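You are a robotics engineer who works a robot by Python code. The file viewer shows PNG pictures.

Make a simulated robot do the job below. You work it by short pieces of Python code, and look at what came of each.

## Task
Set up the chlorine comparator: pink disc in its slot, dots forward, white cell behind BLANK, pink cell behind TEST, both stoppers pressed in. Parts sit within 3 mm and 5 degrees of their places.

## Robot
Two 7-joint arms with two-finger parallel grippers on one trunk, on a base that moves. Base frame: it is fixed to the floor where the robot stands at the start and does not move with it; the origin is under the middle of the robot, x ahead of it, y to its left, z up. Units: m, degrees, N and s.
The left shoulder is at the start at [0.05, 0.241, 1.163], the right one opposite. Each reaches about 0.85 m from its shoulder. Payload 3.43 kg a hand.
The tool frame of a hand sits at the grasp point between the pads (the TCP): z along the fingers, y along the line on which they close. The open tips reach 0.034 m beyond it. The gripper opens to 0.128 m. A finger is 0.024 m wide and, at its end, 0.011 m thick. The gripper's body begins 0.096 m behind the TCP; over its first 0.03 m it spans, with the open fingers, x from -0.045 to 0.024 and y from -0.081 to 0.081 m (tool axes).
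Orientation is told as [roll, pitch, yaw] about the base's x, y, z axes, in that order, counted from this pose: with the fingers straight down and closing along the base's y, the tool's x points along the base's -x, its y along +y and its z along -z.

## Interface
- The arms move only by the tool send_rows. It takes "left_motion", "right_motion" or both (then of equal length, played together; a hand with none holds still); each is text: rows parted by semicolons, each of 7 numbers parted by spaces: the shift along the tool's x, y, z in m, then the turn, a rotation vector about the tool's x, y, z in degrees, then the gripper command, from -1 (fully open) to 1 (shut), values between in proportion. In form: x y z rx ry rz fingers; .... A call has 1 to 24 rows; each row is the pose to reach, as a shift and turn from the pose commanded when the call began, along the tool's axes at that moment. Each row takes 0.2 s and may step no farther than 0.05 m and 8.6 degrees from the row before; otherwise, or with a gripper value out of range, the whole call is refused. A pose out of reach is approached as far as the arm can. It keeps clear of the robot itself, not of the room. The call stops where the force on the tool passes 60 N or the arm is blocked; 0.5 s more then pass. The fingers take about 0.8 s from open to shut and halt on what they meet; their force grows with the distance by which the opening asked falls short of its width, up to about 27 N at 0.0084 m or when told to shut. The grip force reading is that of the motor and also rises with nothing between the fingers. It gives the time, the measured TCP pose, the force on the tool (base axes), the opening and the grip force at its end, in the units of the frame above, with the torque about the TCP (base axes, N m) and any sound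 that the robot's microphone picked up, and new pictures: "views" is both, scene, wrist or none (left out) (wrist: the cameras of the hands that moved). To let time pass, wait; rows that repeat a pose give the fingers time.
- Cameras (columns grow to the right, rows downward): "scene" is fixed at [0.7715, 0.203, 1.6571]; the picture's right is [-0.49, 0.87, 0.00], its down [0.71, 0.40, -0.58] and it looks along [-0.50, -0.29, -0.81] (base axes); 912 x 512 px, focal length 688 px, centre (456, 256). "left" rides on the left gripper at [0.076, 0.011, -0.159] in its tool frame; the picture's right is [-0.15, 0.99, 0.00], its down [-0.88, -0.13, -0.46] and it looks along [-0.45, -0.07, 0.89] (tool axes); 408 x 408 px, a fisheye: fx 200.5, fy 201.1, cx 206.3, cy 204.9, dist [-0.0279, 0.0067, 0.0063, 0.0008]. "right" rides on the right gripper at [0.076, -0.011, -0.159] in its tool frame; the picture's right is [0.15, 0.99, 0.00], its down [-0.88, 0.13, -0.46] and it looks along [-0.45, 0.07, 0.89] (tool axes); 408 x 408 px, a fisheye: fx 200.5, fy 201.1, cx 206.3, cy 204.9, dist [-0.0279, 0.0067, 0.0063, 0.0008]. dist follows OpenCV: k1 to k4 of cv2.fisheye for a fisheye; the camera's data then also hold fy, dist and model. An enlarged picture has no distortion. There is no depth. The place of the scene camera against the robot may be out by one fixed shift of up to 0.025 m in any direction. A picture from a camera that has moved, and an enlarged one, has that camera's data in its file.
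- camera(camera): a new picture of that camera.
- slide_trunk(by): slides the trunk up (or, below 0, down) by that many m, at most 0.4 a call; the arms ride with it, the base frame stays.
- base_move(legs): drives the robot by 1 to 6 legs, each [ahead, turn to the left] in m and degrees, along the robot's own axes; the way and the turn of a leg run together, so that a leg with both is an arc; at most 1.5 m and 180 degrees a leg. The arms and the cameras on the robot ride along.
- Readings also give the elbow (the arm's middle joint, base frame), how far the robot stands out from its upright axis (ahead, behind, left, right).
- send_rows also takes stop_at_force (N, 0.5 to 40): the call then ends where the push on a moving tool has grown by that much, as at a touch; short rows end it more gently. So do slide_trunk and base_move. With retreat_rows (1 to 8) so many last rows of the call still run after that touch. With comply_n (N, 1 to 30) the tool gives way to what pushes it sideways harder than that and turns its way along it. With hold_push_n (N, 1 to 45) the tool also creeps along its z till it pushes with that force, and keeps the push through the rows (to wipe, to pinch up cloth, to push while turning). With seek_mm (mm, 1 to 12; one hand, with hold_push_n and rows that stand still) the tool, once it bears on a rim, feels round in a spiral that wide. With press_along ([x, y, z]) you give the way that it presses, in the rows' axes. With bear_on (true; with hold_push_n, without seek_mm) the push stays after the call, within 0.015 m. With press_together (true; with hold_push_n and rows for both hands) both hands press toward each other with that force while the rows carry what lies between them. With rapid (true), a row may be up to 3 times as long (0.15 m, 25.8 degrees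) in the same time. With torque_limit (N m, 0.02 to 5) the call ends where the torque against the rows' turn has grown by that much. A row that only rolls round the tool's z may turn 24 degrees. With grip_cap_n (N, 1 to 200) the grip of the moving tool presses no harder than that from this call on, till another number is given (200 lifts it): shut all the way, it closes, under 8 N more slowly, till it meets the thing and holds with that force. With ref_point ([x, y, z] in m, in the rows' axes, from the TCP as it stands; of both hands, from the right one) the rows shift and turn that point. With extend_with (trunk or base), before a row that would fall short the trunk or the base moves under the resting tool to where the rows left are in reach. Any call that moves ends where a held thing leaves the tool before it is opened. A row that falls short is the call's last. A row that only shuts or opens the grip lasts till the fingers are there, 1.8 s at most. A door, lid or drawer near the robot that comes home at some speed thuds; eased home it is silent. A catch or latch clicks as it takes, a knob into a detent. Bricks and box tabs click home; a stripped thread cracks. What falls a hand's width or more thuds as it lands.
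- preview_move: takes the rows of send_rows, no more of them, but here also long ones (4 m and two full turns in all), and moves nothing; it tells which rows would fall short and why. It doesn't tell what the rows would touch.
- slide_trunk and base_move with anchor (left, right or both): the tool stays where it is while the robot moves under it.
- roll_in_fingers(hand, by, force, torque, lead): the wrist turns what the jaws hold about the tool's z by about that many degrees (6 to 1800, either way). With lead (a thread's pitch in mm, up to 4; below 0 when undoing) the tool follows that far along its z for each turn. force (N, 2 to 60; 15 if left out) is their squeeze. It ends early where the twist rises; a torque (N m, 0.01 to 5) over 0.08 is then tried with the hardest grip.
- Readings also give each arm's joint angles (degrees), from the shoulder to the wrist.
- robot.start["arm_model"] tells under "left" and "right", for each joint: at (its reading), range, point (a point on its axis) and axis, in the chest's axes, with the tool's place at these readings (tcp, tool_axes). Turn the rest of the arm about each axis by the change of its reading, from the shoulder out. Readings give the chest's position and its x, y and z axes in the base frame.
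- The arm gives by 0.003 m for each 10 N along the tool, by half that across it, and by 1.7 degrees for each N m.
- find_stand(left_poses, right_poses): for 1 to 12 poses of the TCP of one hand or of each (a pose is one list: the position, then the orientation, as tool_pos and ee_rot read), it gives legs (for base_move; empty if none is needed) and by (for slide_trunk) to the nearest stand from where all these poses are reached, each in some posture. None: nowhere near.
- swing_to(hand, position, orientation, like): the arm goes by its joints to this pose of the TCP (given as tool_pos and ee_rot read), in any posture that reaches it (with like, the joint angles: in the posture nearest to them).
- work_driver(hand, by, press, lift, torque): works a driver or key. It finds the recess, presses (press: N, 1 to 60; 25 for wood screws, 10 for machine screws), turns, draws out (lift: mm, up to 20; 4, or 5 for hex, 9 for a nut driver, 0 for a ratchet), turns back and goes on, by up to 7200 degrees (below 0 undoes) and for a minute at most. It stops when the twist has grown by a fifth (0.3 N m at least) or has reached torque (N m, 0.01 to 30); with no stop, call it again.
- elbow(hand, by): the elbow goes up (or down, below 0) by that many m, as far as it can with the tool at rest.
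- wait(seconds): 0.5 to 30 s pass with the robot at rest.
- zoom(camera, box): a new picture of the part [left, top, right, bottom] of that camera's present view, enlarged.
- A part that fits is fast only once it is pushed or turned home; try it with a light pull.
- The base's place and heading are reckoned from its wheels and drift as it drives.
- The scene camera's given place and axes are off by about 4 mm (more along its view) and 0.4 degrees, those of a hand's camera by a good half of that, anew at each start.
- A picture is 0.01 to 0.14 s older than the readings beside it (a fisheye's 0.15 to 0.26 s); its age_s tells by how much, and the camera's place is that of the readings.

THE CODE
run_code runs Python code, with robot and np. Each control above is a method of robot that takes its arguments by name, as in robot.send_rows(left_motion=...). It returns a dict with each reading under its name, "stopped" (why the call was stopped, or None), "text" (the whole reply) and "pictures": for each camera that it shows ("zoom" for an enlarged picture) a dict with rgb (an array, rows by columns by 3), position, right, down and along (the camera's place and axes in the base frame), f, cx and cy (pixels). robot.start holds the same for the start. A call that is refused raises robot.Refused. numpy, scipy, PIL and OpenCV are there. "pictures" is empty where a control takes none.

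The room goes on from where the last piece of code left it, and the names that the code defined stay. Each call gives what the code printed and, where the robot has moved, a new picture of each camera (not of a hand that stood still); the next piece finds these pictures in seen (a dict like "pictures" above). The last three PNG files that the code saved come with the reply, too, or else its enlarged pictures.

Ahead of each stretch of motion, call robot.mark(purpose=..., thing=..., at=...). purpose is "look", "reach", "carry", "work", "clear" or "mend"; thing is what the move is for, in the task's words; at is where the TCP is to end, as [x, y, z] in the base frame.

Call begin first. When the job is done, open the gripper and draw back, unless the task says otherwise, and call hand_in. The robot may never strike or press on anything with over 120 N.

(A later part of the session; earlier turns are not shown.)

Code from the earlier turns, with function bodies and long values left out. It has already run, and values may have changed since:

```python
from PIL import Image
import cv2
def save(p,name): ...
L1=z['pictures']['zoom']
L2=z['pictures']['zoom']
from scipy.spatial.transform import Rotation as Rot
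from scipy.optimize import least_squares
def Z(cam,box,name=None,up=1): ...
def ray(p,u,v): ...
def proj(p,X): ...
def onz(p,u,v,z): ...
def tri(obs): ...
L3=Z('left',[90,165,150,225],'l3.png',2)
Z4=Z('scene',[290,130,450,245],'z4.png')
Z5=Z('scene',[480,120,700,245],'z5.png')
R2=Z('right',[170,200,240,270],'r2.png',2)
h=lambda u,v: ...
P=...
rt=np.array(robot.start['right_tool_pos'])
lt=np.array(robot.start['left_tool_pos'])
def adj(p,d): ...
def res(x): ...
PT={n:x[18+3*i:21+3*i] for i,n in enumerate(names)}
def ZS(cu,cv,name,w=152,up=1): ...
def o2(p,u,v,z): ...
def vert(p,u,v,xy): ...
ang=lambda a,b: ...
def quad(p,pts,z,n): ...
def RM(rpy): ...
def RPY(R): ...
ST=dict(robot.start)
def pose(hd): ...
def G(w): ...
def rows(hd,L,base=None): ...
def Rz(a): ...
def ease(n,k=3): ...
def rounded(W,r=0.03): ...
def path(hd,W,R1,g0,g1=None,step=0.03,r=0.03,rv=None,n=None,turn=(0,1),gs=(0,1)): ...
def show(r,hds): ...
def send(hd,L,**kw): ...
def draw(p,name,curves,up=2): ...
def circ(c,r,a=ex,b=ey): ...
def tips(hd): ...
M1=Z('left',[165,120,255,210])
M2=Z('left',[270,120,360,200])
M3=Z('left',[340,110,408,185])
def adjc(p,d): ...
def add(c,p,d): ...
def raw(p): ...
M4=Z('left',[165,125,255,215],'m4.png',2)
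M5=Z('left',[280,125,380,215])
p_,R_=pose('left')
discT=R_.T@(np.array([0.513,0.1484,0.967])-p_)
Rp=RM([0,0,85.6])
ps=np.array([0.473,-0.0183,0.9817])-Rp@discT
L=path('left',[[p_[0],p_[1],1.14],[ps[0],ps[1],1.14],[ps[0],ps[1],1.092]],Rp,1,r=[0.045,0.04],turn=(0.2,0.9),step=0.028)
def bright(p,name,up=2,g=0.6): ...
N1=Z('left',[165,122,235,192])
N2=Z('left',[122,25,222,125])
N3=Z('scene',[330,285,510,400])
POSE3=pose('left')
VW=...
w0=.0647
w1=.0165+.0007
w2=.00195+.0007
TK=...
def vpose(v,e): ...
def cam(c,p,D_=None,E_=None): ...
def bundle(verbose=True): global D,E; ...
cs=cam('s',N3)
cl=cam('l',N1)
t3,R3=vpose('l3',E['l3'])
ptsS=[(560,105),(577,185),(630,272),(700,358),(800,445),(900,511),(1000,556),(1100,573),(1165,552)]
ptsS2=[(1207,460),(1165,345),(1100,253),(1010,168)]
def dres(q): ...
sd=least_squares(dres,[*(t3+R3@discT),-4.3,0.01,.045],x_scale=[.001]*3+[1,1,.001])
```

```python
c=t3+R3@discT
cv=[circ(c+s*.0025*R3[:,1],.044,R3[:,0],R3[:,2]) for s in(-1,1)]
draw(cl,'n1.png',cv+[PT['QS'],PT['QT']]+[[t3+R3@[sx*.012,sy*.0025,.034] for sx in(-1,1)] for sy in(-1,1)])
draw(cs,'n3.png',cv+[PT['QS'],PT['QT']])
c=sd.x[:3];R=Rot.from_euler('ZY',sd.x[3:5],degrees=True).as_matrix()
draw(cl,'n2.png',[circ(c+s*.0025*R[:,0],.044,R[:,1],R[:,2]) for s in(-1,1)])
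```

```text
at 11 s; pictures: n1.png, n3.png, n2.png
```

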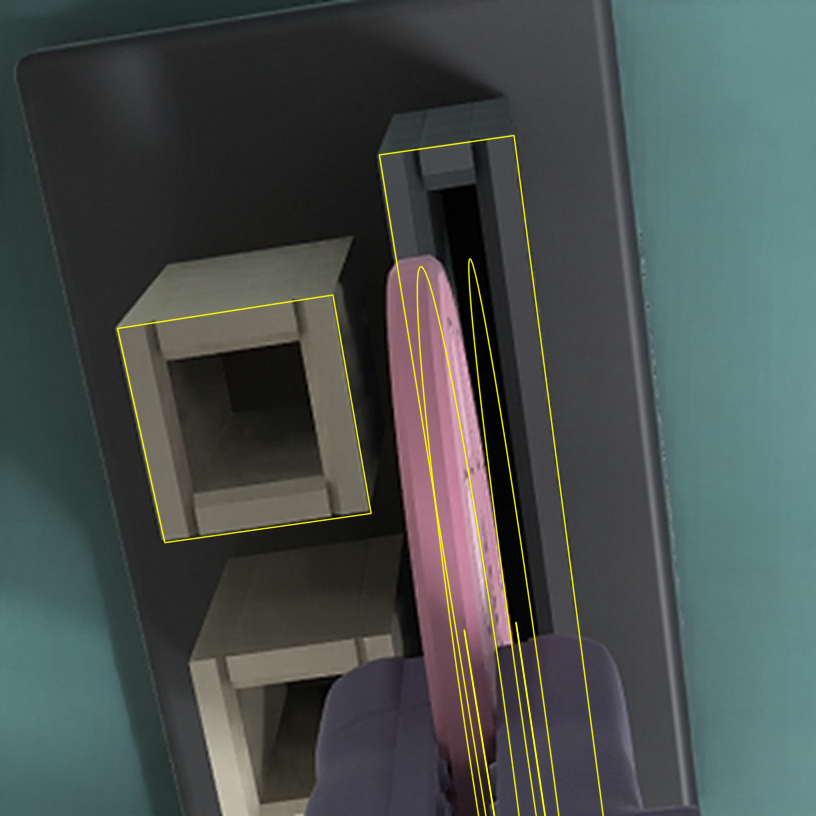

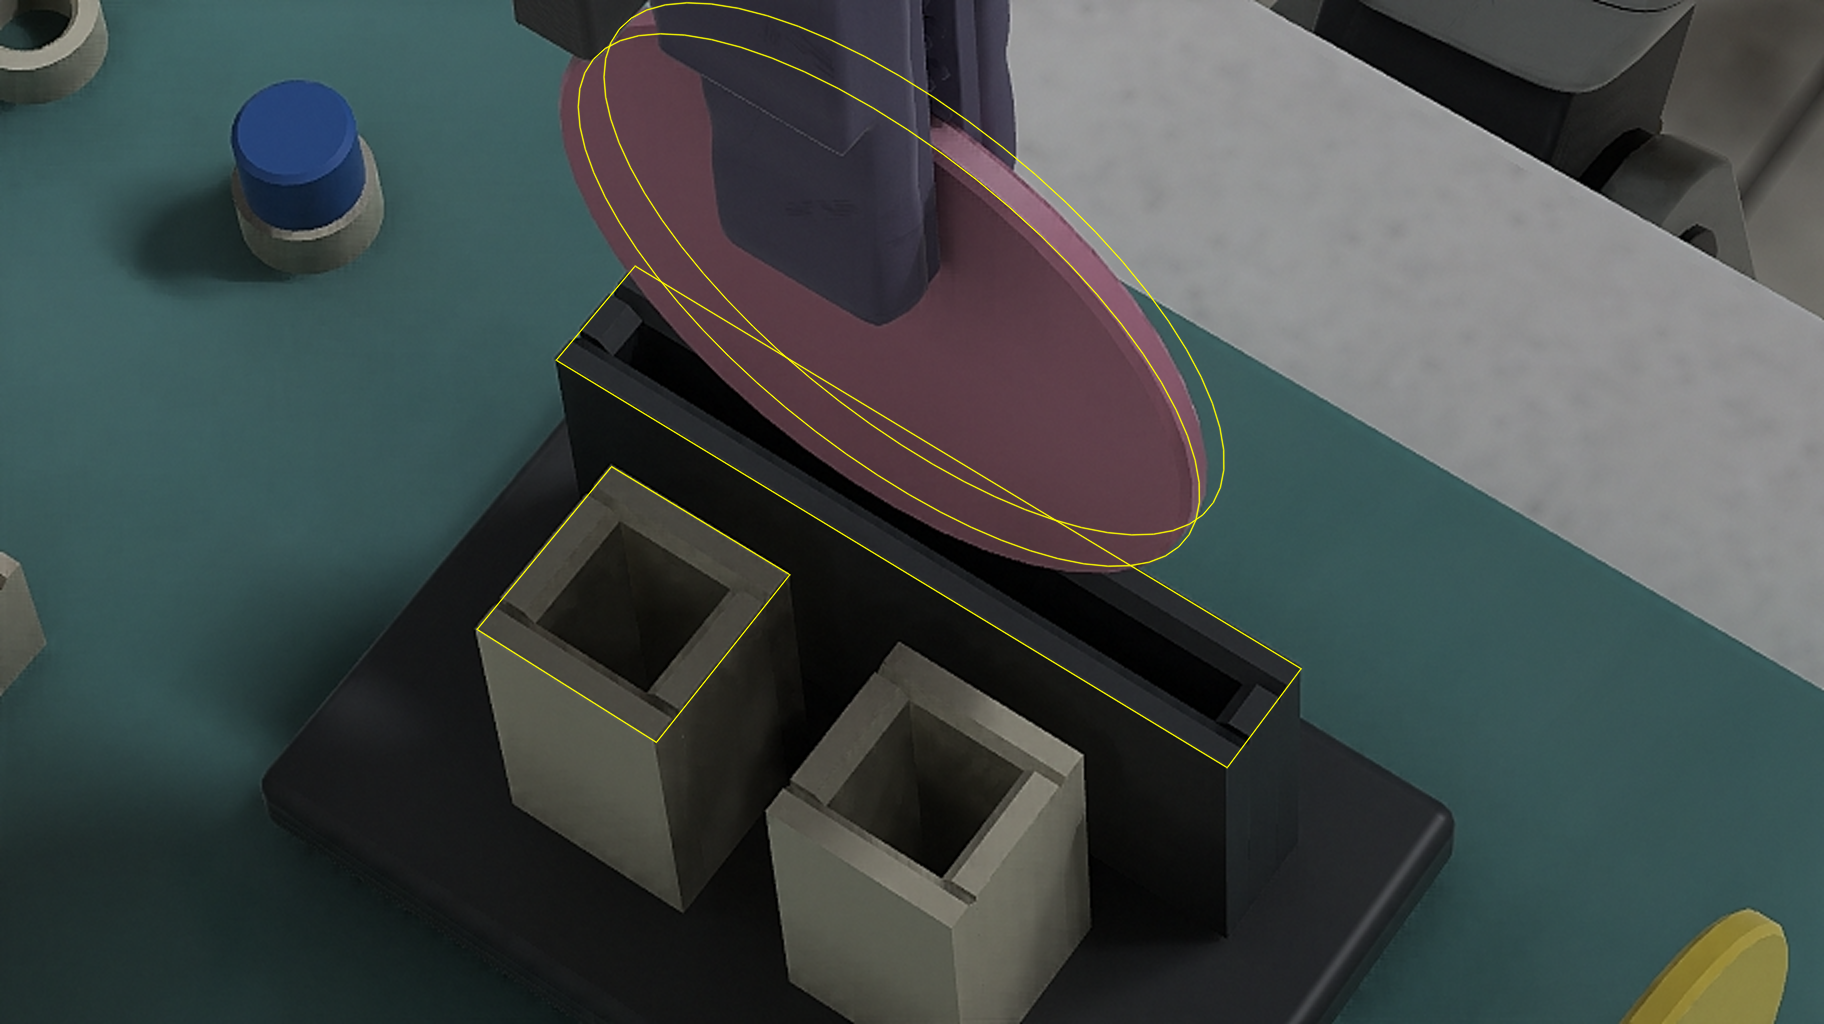

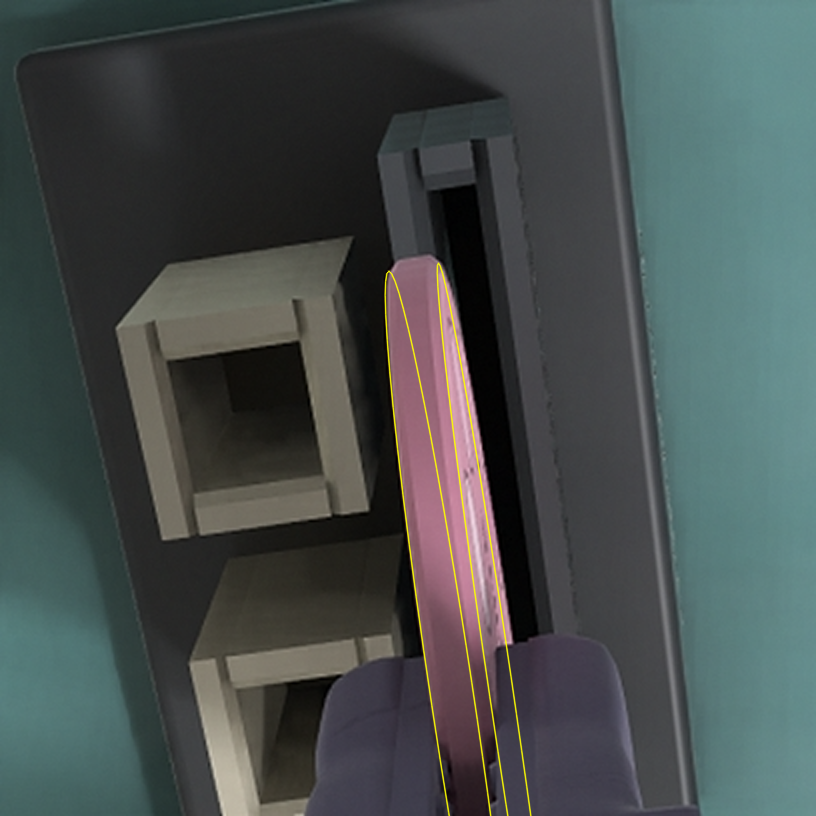

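```python
p_,R_=pose('left');d=np.array([-0.0029,0.0014,0]);Rn=Rz(-0.3)@R_
L=[(p_+d*.7+[0,0,-.001],Rn,1),(p_+d+[0,0,-.004],Rn,1)]+[(p_+d+[0,0,-z],Rn,1) for z in(.012,.022,.032,.042,.05,.053,.055,.057,.059,.061)]
r=send('left',L,stop_at_force=5)
N4=Z('left',[165,122,235,192]);bright(N4,'n1.png')
N5=Z('scene',[330,300,510,415]);bright(N5,'n3.png',g=.7)
```

```text
t 15.2 stopped: stopped in row 12 (left hand): the force on the tool changed by as much as was asked; the commanded pose now lies on the row's line, as far along as the tool got
left {'tool_pos': [0.4712, -0.0192, 1.0344], 'ee_rot': [0.0, 0.2, 85.3], 'contact_force': [-0.1, 0.1, 0.8], 'ft_torque': [0.01, -0.01, -0.01], 'grip_width': 0.0039, 'grasp_force': 27.7, 'joint angles': [116.3, 4.7, -107.0, 75.9, -61.0, 83.3, -29.1], 'elbow': [0.3316, 0.246, 1.2964]}
{"left joints allow a turn about the tool's z of": [140.0, -220.0], 'trunk travel left (down, up)': [-0.334, 0.067], 'robot x, y, heading': [-0.0016, 0.0033, 0.4], 'chest position': [-0.0002, 0.0002, 1.1628], 'stopped in row 12 (left hand)': "the force on the tool changed by as much as was asked; the commanded pose now lies on the row's line, as far along as the tool got"}
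at 15 s; pictures: scene, left, n1.png, n3.png
```

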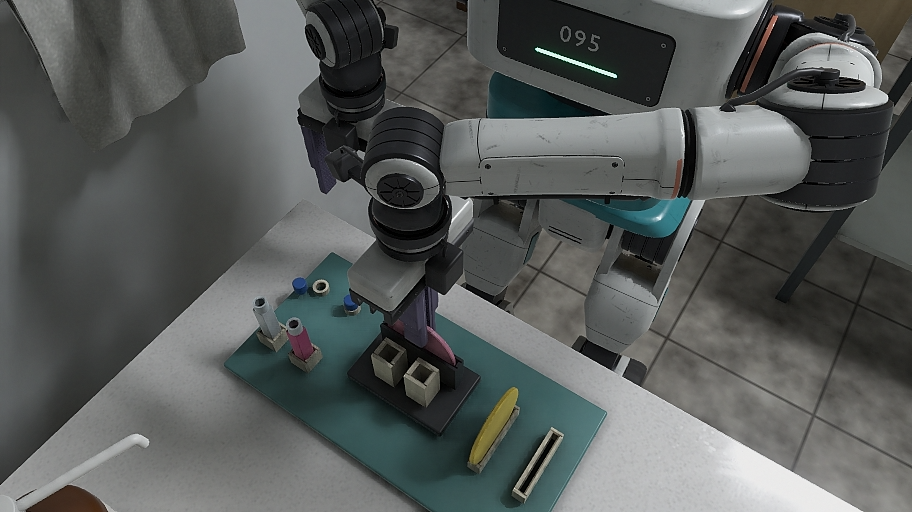

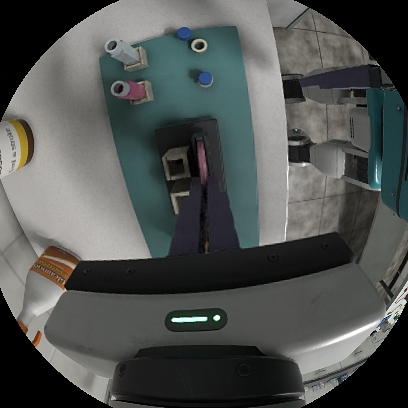

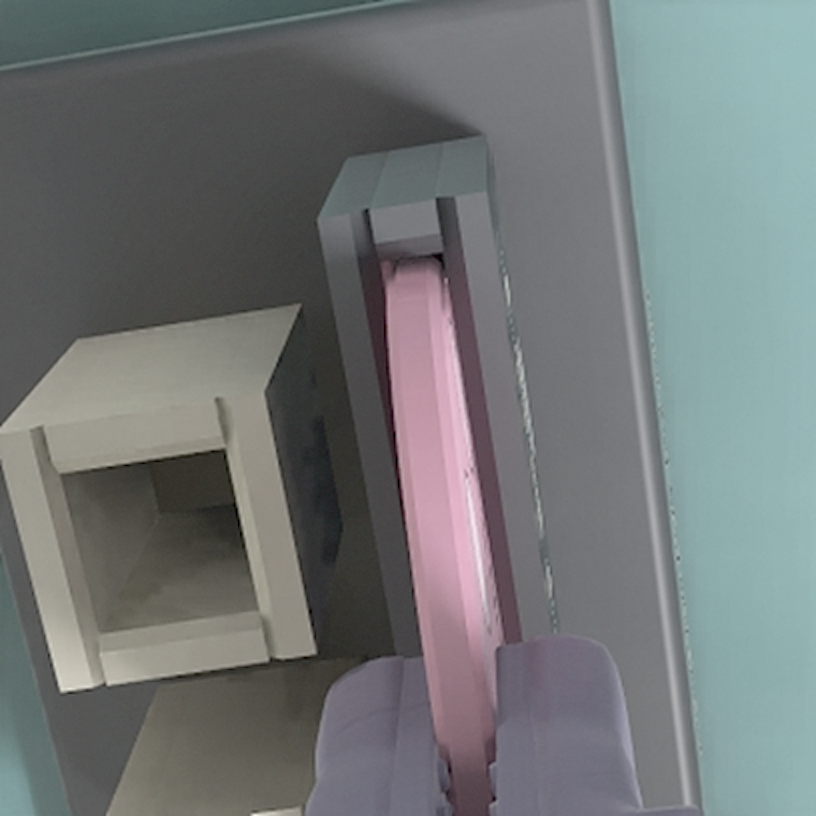

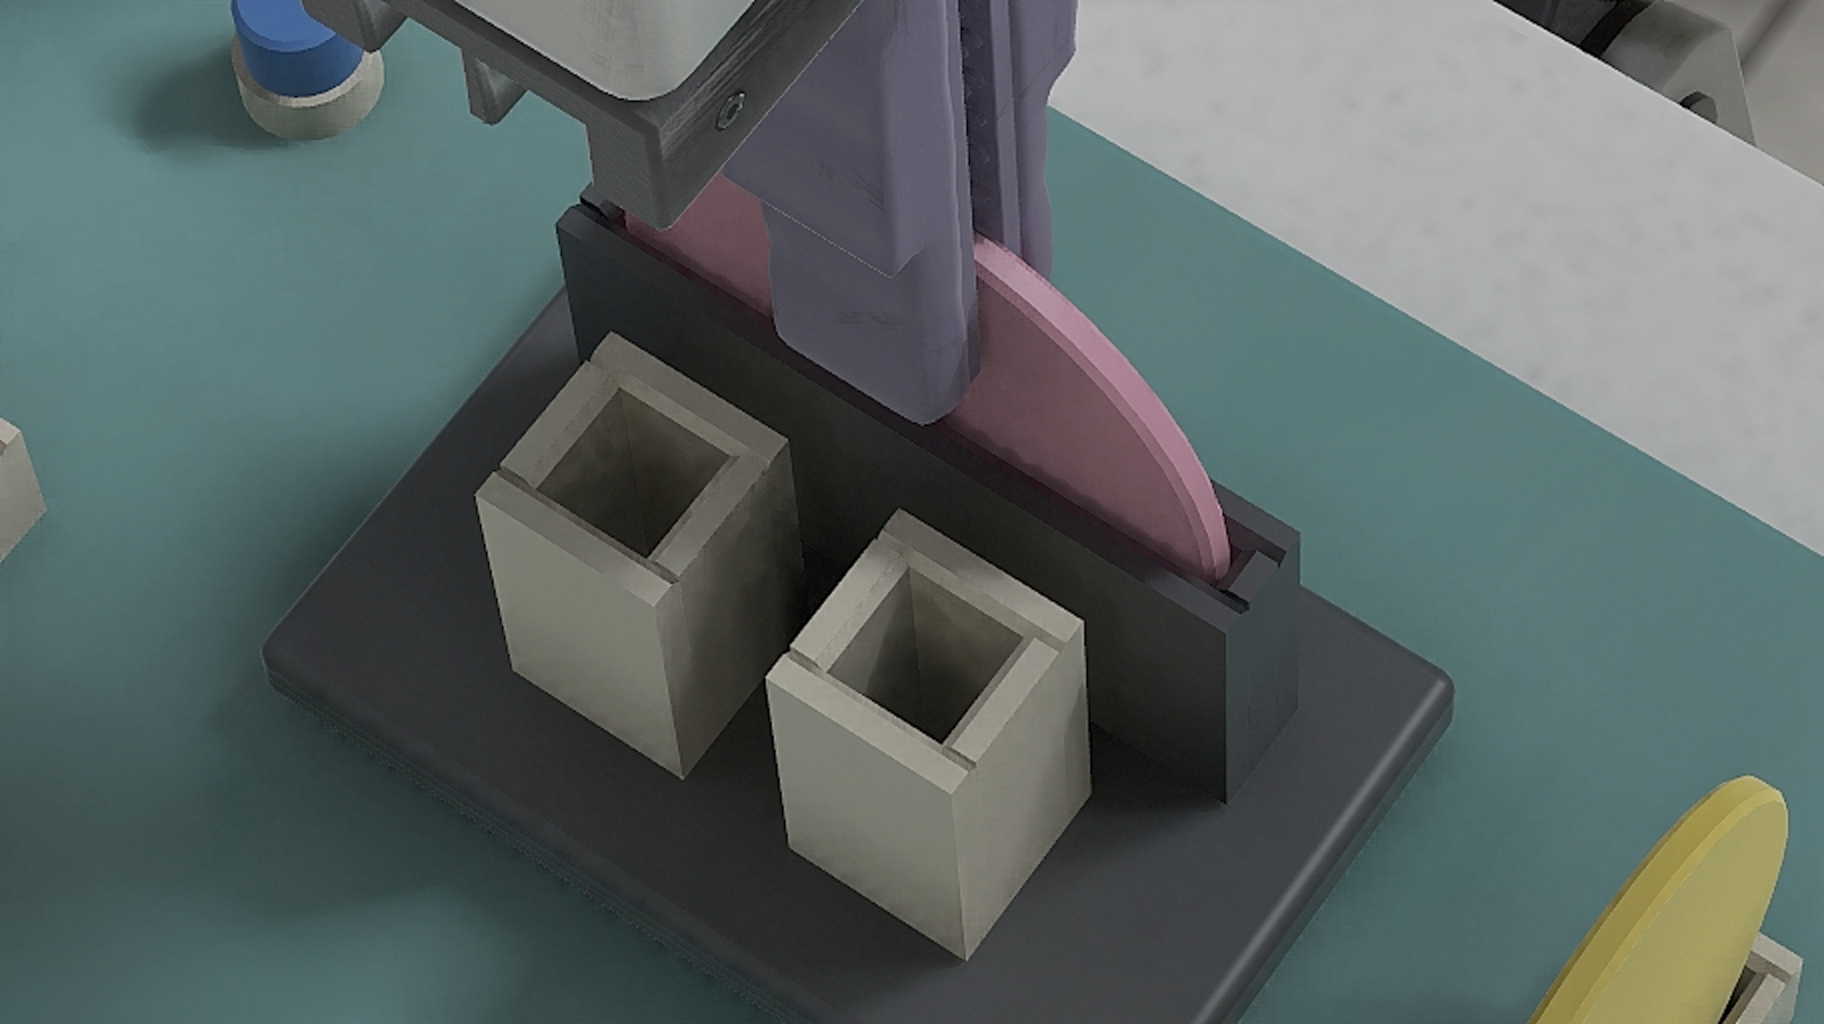

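```python
N6=Z('left',[100,20,220,110]);VW['l4']=pose('left');N4['view']=N6['view']='l4';bright(N6,'n2.png',g=.8)
p_,R_=pose('left');park=[0.52,0.24,1.075]
robot.mark(purpose='clear',thing='pink disc',at=park)
L=[(p_,R_,G(0.022))]+path('left',[p_+[0,0,.065],park],RM([0,0,20]),G(0.022),r=0.03,turn=(0.2,1),step=0.035);print(len(L))
r=send('left',L)
pr=robot.start['pictures']['right'];psn=robot.start['pictures']['scene']
print('wall foot',[onz(pr,u,v,0) for u,v in[(151,39),(140,85),(130,150)]])
print('wall edge',tri([(pr,135,18),(psn,380,200)]),'counter corner',onz(psn,301,200,.916))
for u,v in[(245,47),(105,146),(20,0)]:
    o,d=ray(psn,u,v);print([o+d*(y-o[1])/d[1] for y in(-.5,-.6)])
```

```text
14
t 18.8 stopped: None
left {'tool_pos': [0.5186, 0.2419, 1.0756], 'ee_rot': [-0.1, 0.2, 19.9], 'contact_force': [0.6, -0.1, -0.2], 'ft_torque': [0.0, 0.02, 0.0], 'grip_width': 0.0218, 'grasp_force': 0.1, 'joint angles': [114.6, 38.9, -101.1, 80.2, -71.9, 97.8, -119.4], 'elbow': [0.2829, 0.4217, 1.2655]}
{"left joints allow a turn about the tool's z of": [50.0, -300.0], 'trunk travel left (down, up)': [-0.334, 0.067], 'robot x, y, heading': [-0.0016, 0.0033, 0.4], 'chest position': [-0.0001, 0.0003, 1.1624]}
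wall foot [array([-0.1655, -0.5713, -0.    ]), array([ 0.1311, -0.5925,  0.    ]), array([ 0.5329, -0.6213,  0.    ])]
wall edge (array([-0.3211, -0.6955,  0.003 ]), [np.float64(3.5), np.float64(3.5)]) counter corner [ 0.336  -0.2945  0.916 ]
[array([ 0.1801, -0.5   ,  0.9926]), array([ 0.096 , -0.6   ,  0.8981])]
[array([ 0.4478, -0.5   ,  1.0183]), array([ 0.4017, -0.6   ,  0.9274])]
[array([ 0.4475, -0.5   ,  1.2307]), array([ 0.4014, -0.6   ,  1.17  ])]
at 19 s; pictures: scene, left, n2.png
```

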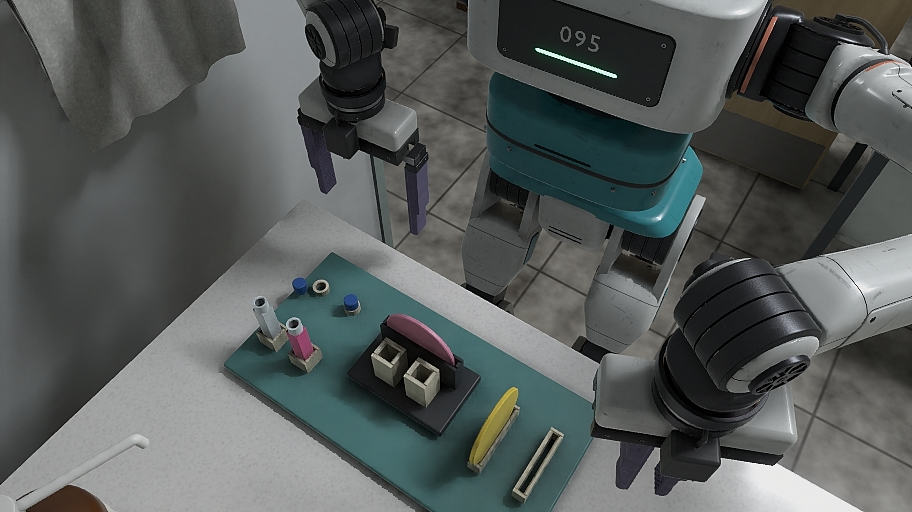

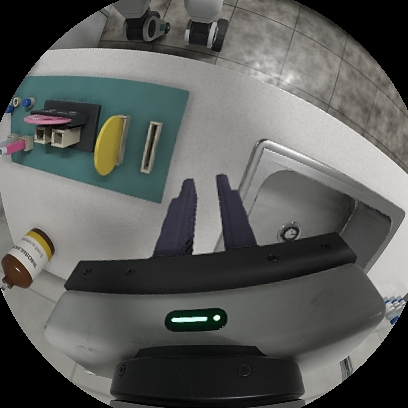

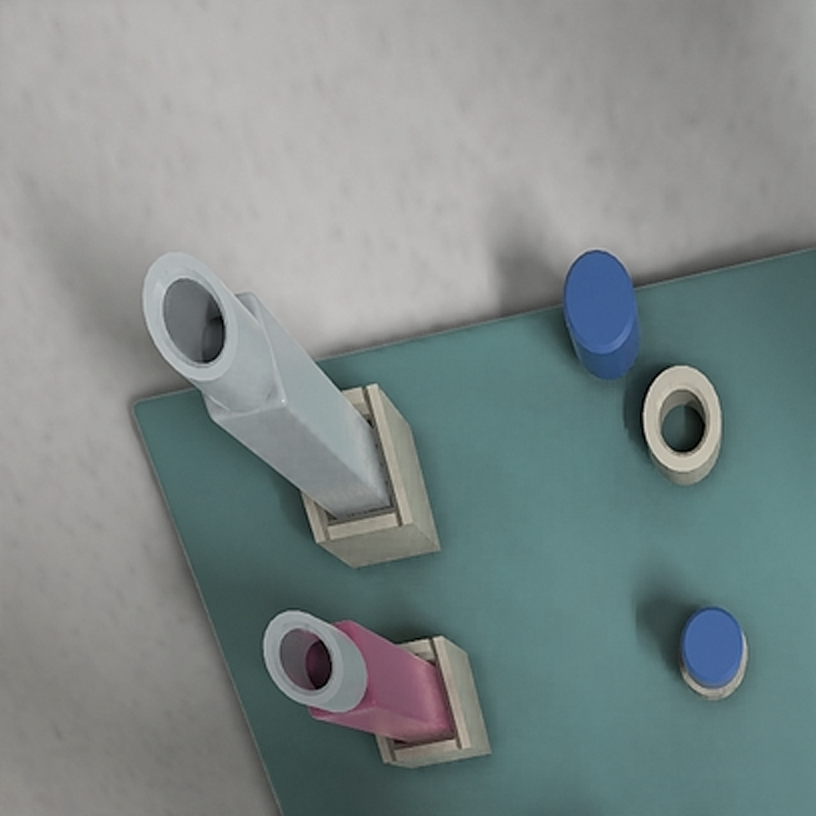

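```python
add('l',N6,{'white':(189,317),'pink':(303,658),'stA':(598,296),'ring':(682,418),'stB':(712,642)})
add('l',N4,{'T1':(266,392),'T2':(317,655),'T3':(60,692),'S4':(317,219),'S1':(489,192)})
Rc=RM([0,0,-4.2]);wc=PT['white']
print(robot.preview_move(right_motion=rows('right',[([.44,-.19,1.07],Rc,0),([wc[0],wc[1],1.055],Rc,0),([wc[0],wc[1],1.01],Rc,0),([wc[0],wc[1],1.12],Rc,0),([.503,0,1.12],Rc,0),([.503,0,1.02],Rc,0)]))['text'])
robot.mark(purpose='reach',thing='white cell',at=[wc[0],wc[1],1.011])
L=path('right',[[.45,-.188,1.075],[wc[0],wc[1],1.055]],Rc,-1,G(0.034),r=0.06,gs=(0,.8));print(len(L))
r=send('right',L)
VW['r1']=pose('right')
O1=Z('right',[165,125,265,225]);O2=Z('right',[275,110,375,210]);O3=Z('right',[180,60,280,160])
for p in(O1,O2,O3):p['view']='r1'
draw(O1,'o1.png',[[PT['white']],[PT['pink']]]+tips('right'));draw(O2,'o2.png',[[q] for q in np.r_[PT['QT'],PT['QB'],PT['QS']]]);draw(O3,'o3.png',[[PT['stA']],[PT['stB']],[PT['ring']]])
```

```text
right hand would fall short: row 2, 3, 4, 5, 6 (row 2: joint 1, 2 at its end (1 is at the shoulder); short by 0.007 m and 0.0 degrees; another posture of the arm reaches the last pose; with extend_with the robot looks for a place from which the rows are in reach)
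10
t 21.5 stopped: None
right {'tool_pos': [0.5213, -0.1925, 1.0554], 'ee_rot': [0.3, 0.0, -4.3], 'contact_force': [-0.1, -0.1, 0.2], 'ft_torque': [-0.02, -0.01, 0.01], 'grip_width': 0.034, 'grasp_force': 0.1, 'joint angles': [-66.5, 146.8, 77.1, 80.7, -70.7, 93.3, -129.8], 'elbow': [0.2996, -0.3943, 1.2665]}
{'right hand out of reach, approached as far as the arm can': 'row 10 (row 10: joint 1, 2 at its end (1 is at the shoulder); short by 0.006 m and 0.0 degrees)', "right joints allow a turn about the tool's z of": [300.0, -40.0], 'trunk travel left (down, up)': [-0.334, 0.067], 'robot x, y, heading': [-0.0016, 0.0033, 0.4], 'chest position': [-0.0001, 0.0002, 1.1633]}
at 21 s; pictures: scene, right, o1.png, o2.png, o3.png
```

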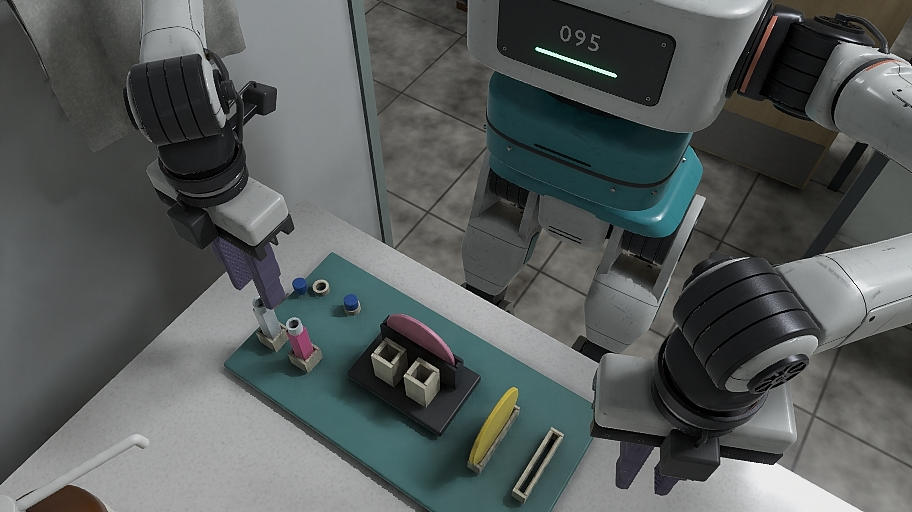

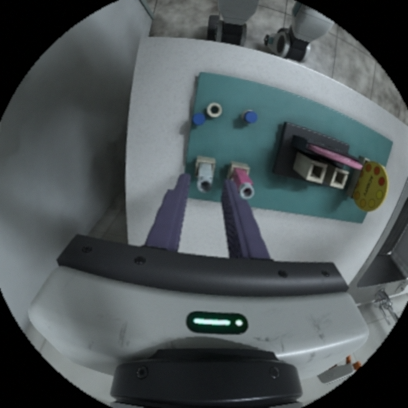

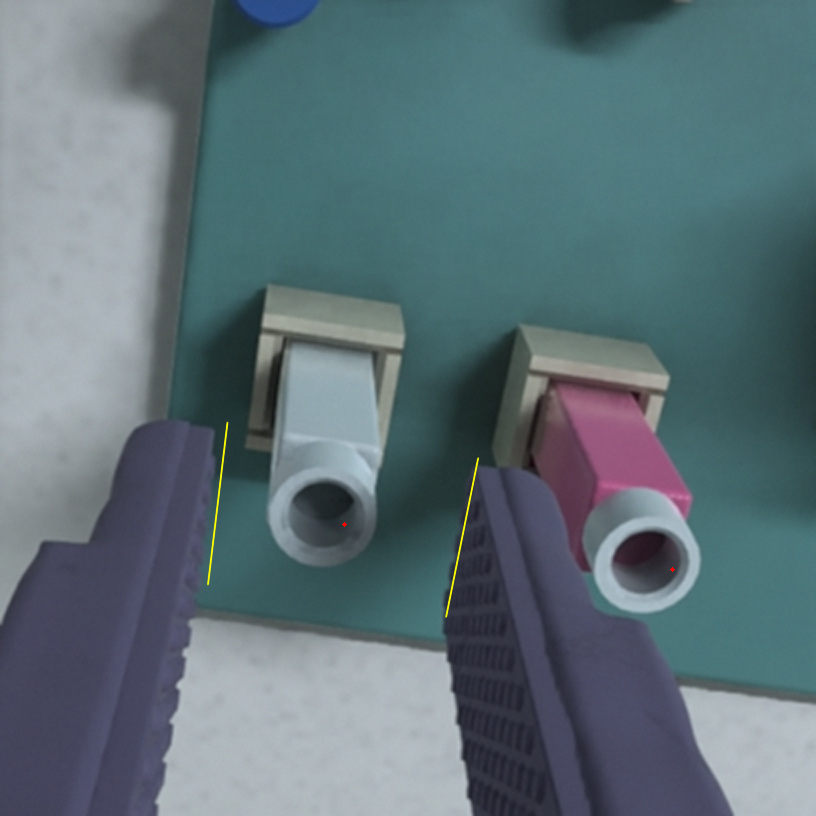

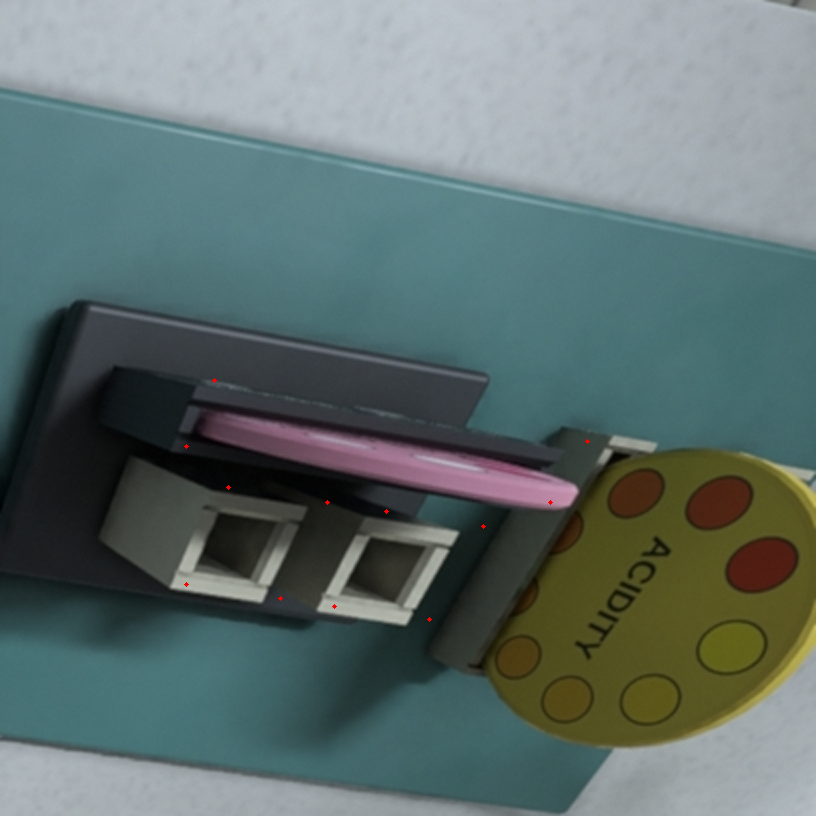

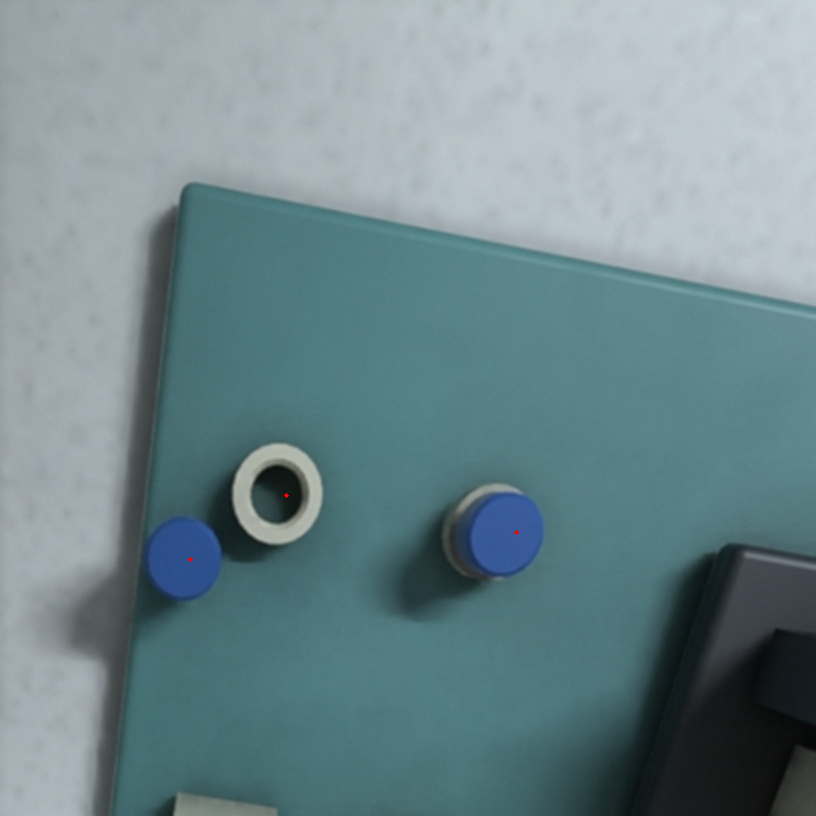

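```python
add('r',O1,{'white':(322,513),'pink':(644,562)})
add('r',O2,{'T1':(210,492),'T2':(306,508),'T3':(262,602),'T4':(169,588),'B1':(363,517),'B2':(459,533),'B3':(406,625),'B4':(315,610),'S1':(197,386),'S4':(170,451),'S2':(561,450)})
add('r',O3,{'stA':(183,559),'ring':(277,494),'stB':(505,534)})
TK+=[('r',O1,213/2,429/2,'r1',[.012,-.0177,.034],1.5),('r',O1,478/2,465/2,'r1',[.012,.0177,.034],1.5)]
bundle()
pl=robot.start['pictures']['left']
Image.fromarray(pr['rgb'][0:220,150:408]).resize((1032,880),Image.BICUBIC).save('b1.png')
B2=Z('right',[190,0,340,110],'b2.png',2);B3=Z('scene',[430,60,760,400],'b3.png')
print(ST['stands out'])
AM=robot.start['arm_model']
def fk(hd,q):
    m=AM[hd];R=np.eye(3);t=np.zeros(3);pts=[]
    for a,pt,q0,qq in zip(m['axis'],m['point'],m['at'],q):
        a=np.array(a);pt=np.array(pt);pts.append(R@pt+t)
        Ri=Rot.from_rotvec(a/np.linalg.norm(a)*np.radians(qq-q0)).as_matrix()
        t=t+R@(pt-Ri@pt);R=R@Ri
    return R@m['tcp']+t,R@np.array(m['tool_axes']).T,pts
t,R,pts=fk('right',ST['right_joint angles']);print(t+ST['chest position'],RPY(R),pts[3]+ST['chest position'])
def ik(hd,p,R,q0):
    lo,hi=np.array(AM[hd]['range']).T;q0=np.clip(q0,lo+1,hi-1)
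    def f(q):
        t,Rr,_=fk(hd,q);return np.r_[(t-p)*1000,Rot.from_matrix(Rr@R.T).as_rotvec(degrees=True)*3,(q-q0)*.005]
    s=least_squares(f,q0,bounds=(lo,hi),max_nfev=40);return s.x,np.linalg.norm(s.fun[:6])
T={'white':[.527,-.191,1.011],'whiteUp':[.527,-.191,1.09],'Bup':[.503,.002,1.09],'B':[.503,.002,1.025],'stA':[.457,-.206,.968],'stB':[.4465,-.136,.968]}
for yaw in(15,20,25,30):
    print('yaw',yaw)
    for n,p in T.items():
        q,e=ik('right',Rz(-yaw)@(np.array(p)-[0,0,1.163]),Rz(-yaw)@Rc,np.array([-55,135,70,100,-70,80,-130.]))
        print('  ',n,q.round(0),round(e,1),(Rz(yaw)@fk('right',q)[2][3]).round(2))
```

```text
cost 61.81361380509139 max 3.613522708294487
s [-0.0053  0.0018  0.0085] [ 0.5458 -0.0675  0.0414]
l [-0.0006  0.0011 -0.0009] [0.1505 0.011  0.3104]
r [ 0.0007 -0.0008 -0.0026] [-0.0972  0.0338 -0.1557]
l0 [0.3623 0.0877 1.2185] [0.03 0.16 0.36]
r0 [ 0.3254 -0.1824  1.0003] [ 0.01 -0.07 -0.14]
l1 [0.5118 0.1478 1.0625] [ -0.01  -0.38 174.68]
l2 [0.5157 0.1479 1.0211] [ -0.12   0.38 175.42]
l3 [ 0.4726 -0.0205  1.0917] [ 0.21  0.21 85.93]
l4 [ 0.4704 -0.0188  1.0346] [-0.02  0.1  85.33]
r1 [ 0.5218 -0.1912  1.0561] [ 0.39 -0.06 -3.92]
ring [ 0.442  -0.1856  0.9313]
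stA [ 0.4562 -0.2061  0.9431]
stB [ 0.4459 -0.1361  0.9441]
pink [ 0.5303 -0.1426  1.0064]
white [ 0.5264 -0.1923  1.0063]
T [ 0.5001 -0.0422  0.9848] -4.45 [0.9848 0.9851 0.9848 0.9847]
B [0.5034 0.0015 0.9851] -3.99 [0.985  0.9855 0.9852 0.9846]
S [ 0.472  -0.0182  0.9848] -4.32 [0.9851 0.9847 0.9847 0.9847]
[-0.9 -0.   0.4 -1.4 -0.7  0.7 -0.3  1.8  0.6 -0.3 -0.3 -0.3 -1.   0.4
 -2.5  0.2  1.8 -2.4  1.5 -0.6 -0.9 -0.2]
[0.569, 0.28, 0.489, 0.464]
[ 0.5214 -0.1918  1.056 ] [ 0.2706 -0.0711 -4.3216] [ 0.2993 -0.3944  1.2669]
yaw 15
   white [ -57.  124.   61.   99.  -73.   87. -123.] 0.0 [ 0.33 -0.42  0.09]
   whiteUp [ -48.  127.   61.   93.  -66.   95. -126.] 0.0 [ 0.32 -0.41  0.13]
   Bup [ -66.  147.   86.   90.  -70.   94. -103.] 17.2 [ 0.39 -0.3   0.11]
   B [ -66.  147.   75.   95.  -70.   83. -102.] 14.3 [ 0.39 -0.3   0.11]
   stA [ -57.  113.   59.  118.  -79.   85. -114.] 0.0 [ 0.3  -0.46  0.07]
   stB [ -58.  125.   60.  118.  -76.   79. -104.] 0.0 [ 0.34 -0.41  0.09]
yaw 20
   white [ -54.  115.   61.  104.  -75.   90. -121.] 0.0 [ 0.34 -0.43  0.08]
   whiteUp [ -45.  118.   62.   98.  -69.   99. -123.] 0.0 [ 0.34 -0.42  0.11]
   Bup [ -54.  147.   69.   90.  -61.   90. -104.] 0.0 [ 0.39 -0.28  0.15]
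   B [ -59.  146.   65.   95.  -65.   82. -102.] 0.0 [ 0.4  -0.28  0.13]
   stA [ -56.  103.   61.  122.  -82.   90. -113.] 0.0 [ 0.3  -0.46  0.04]
   stB [ -56.  116.   59.  123.  -78.   82. -102.] 0.0 [ 0.35 -0.42  0.08]
yaw 25
   white [ -47.  106.   56.  108.  -77.   94. -119.] 0.0 [ 0.35 -0.43  0.06]
   whiteUp [ -41.  110.   61.  102.  -71.  104. -120.] 0.0 [ 0.35 -0.42  0.09]
   Bup [ -50.  140.   65.   96.  -61.   90. -102.] 0.0 [ 0.4  -0.28  0.15]
   B [-56. 138.  63. 101. -66.  83. -99.] 0.0 [ 0.42 -0.28  0.13]
   stA [ -58.   93.   65.  126.  -84.   96. -112.] 0.0 [ 0.31 -0.46  0.01]
   stB [ -55.  107.   60.  127.  -80.   87. -100.] 0.0 [ 0.36 -0.42  0.05]
yaw 30
   white [ -50.   95.   63.  112.  -82.  101. -118.] 0.0 [ 0.35 -0.43  0.02]
   whiteUp [ -19.  104.   39.  106.  -71.  105. -120.] 0.0 [ 0.35 -0.42  0.08]
   Bup [-48. 132.  64. 101. -62.  92. -99.] 0.0 [ 0.42 -0.29  0.14]
   B [-54. 131.  61. 106. -68.  84. -96.] 0.0 [ 0.43 -0.29  0.12]
   stA [ -60.   83.   71.  129.  -86.  101. -113.] 0.0 [ 0.31 -0.46 -0.02]
   stB [-56.  97.  64. 131. -82.  93. -99.] 0.0 [ 0.36 -0.42  0.02]
at 21 s; pictures: b1.png, b2.png, b3.png
```

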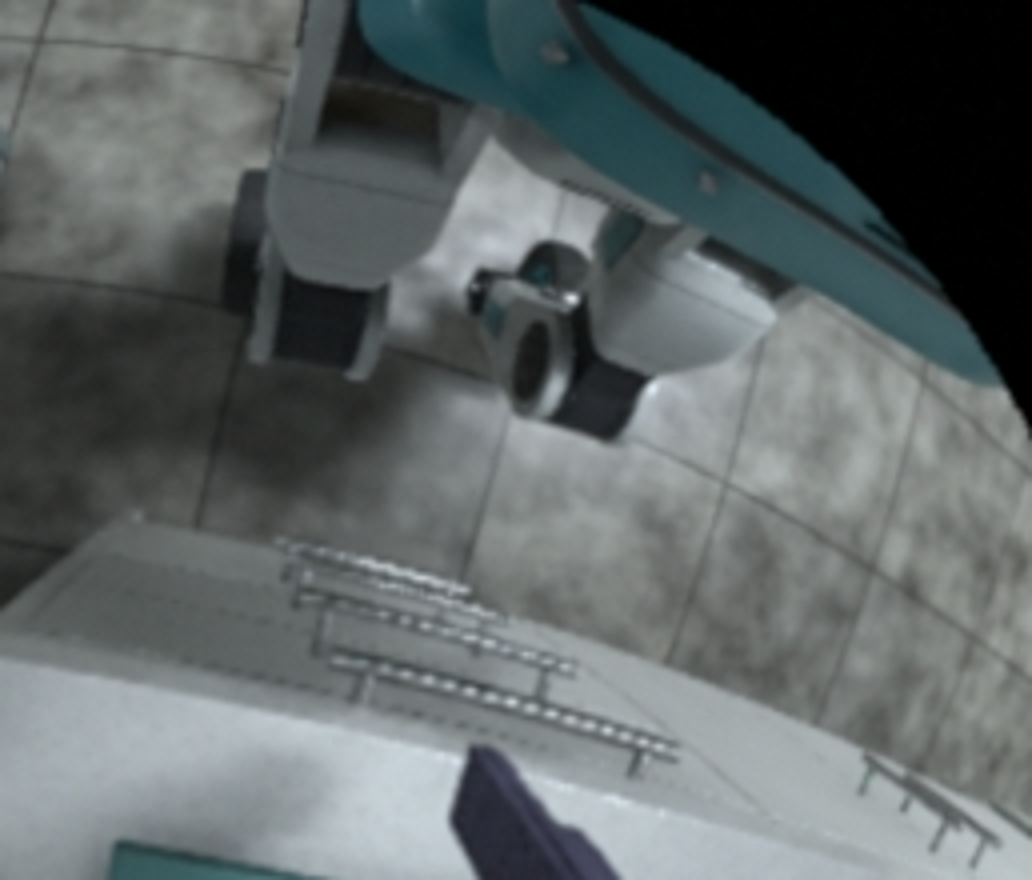

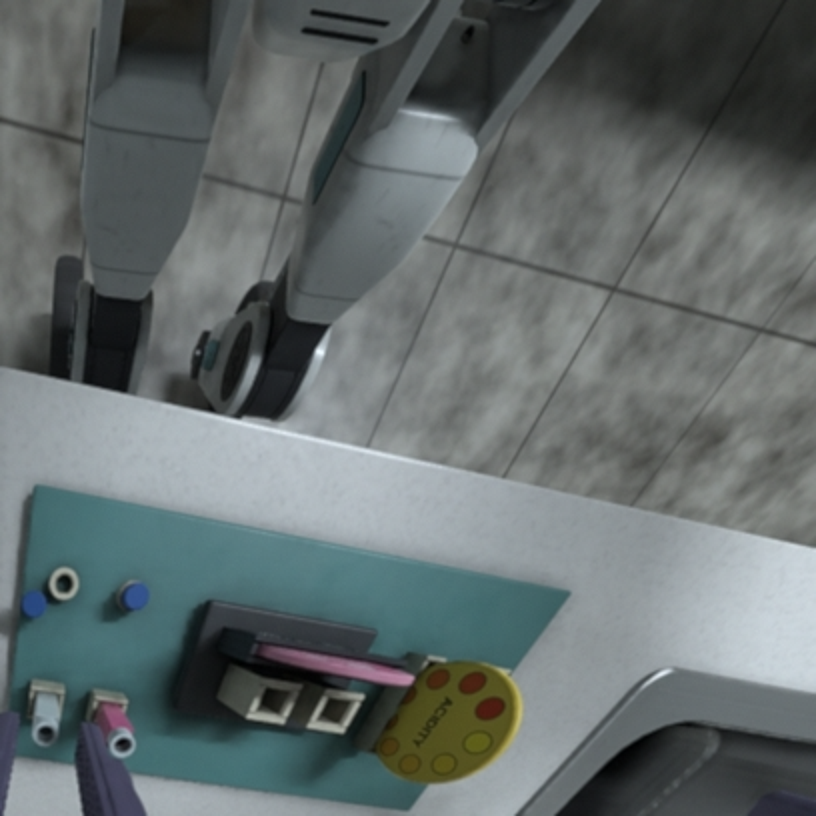

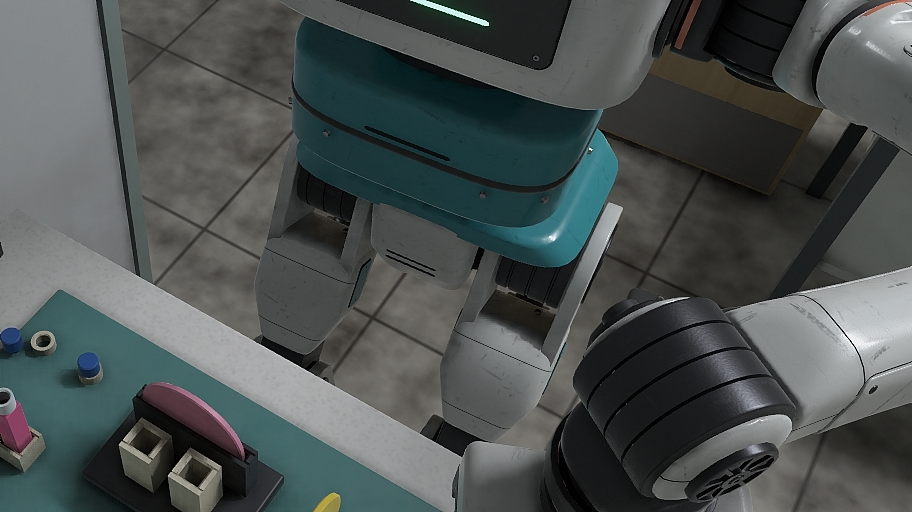

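```python
print('left knee',tri([(pr,297.5,108.7),(B2,265/2,418/2),(pl,208,84)]))
print('right knee',tri([(pr,226,91),(pl,152,95)]))
print('handle end',tri([(pr,150+676/4,752/4),(pl,203,137)]))
print('cabinet foot',onz(pr,150+140/4,518/4,0.05),onz(pr,150+670/4,662/4,0.05))
print('table leg',onz(psn,783,300,0),'box',onz(psn,805,188,0))
now=robot.camera(camera='scene')['pictures']['scene']
a=np.concatenate([psn['rgb'][:200,:300],now['rgb'][:200,:300]],1)
Image.fromarray(a).resize((1800,600),Image.BICUBIC).save('c1.png')
B4=Z('right',[0,20,160,260],'c2.png',2)
```

```text
left knee (array([0.1733, 0.1282, 0.4557]), [np.float64(5.8), np.float64(12.4), np.float64(9.8)])
right knee (array([ 0.1684, -0.1355,  0.4508]), [np.float64(1.2), np.float64(1.2)])
handle end (array([0.3604, 0.0777, 0.7926]), [np.float64(3.7), np.float64(3.7)])
cabinet foot [ 0.3721 -0.2902  0.05  ] [0.4285 0.5558 0.05  ]
table leg [-0.5788  0.4992  0.    ] box [-1.0339  0.4537 -0.    ]
at 21 s; pictures: c1.png, c2.png
```

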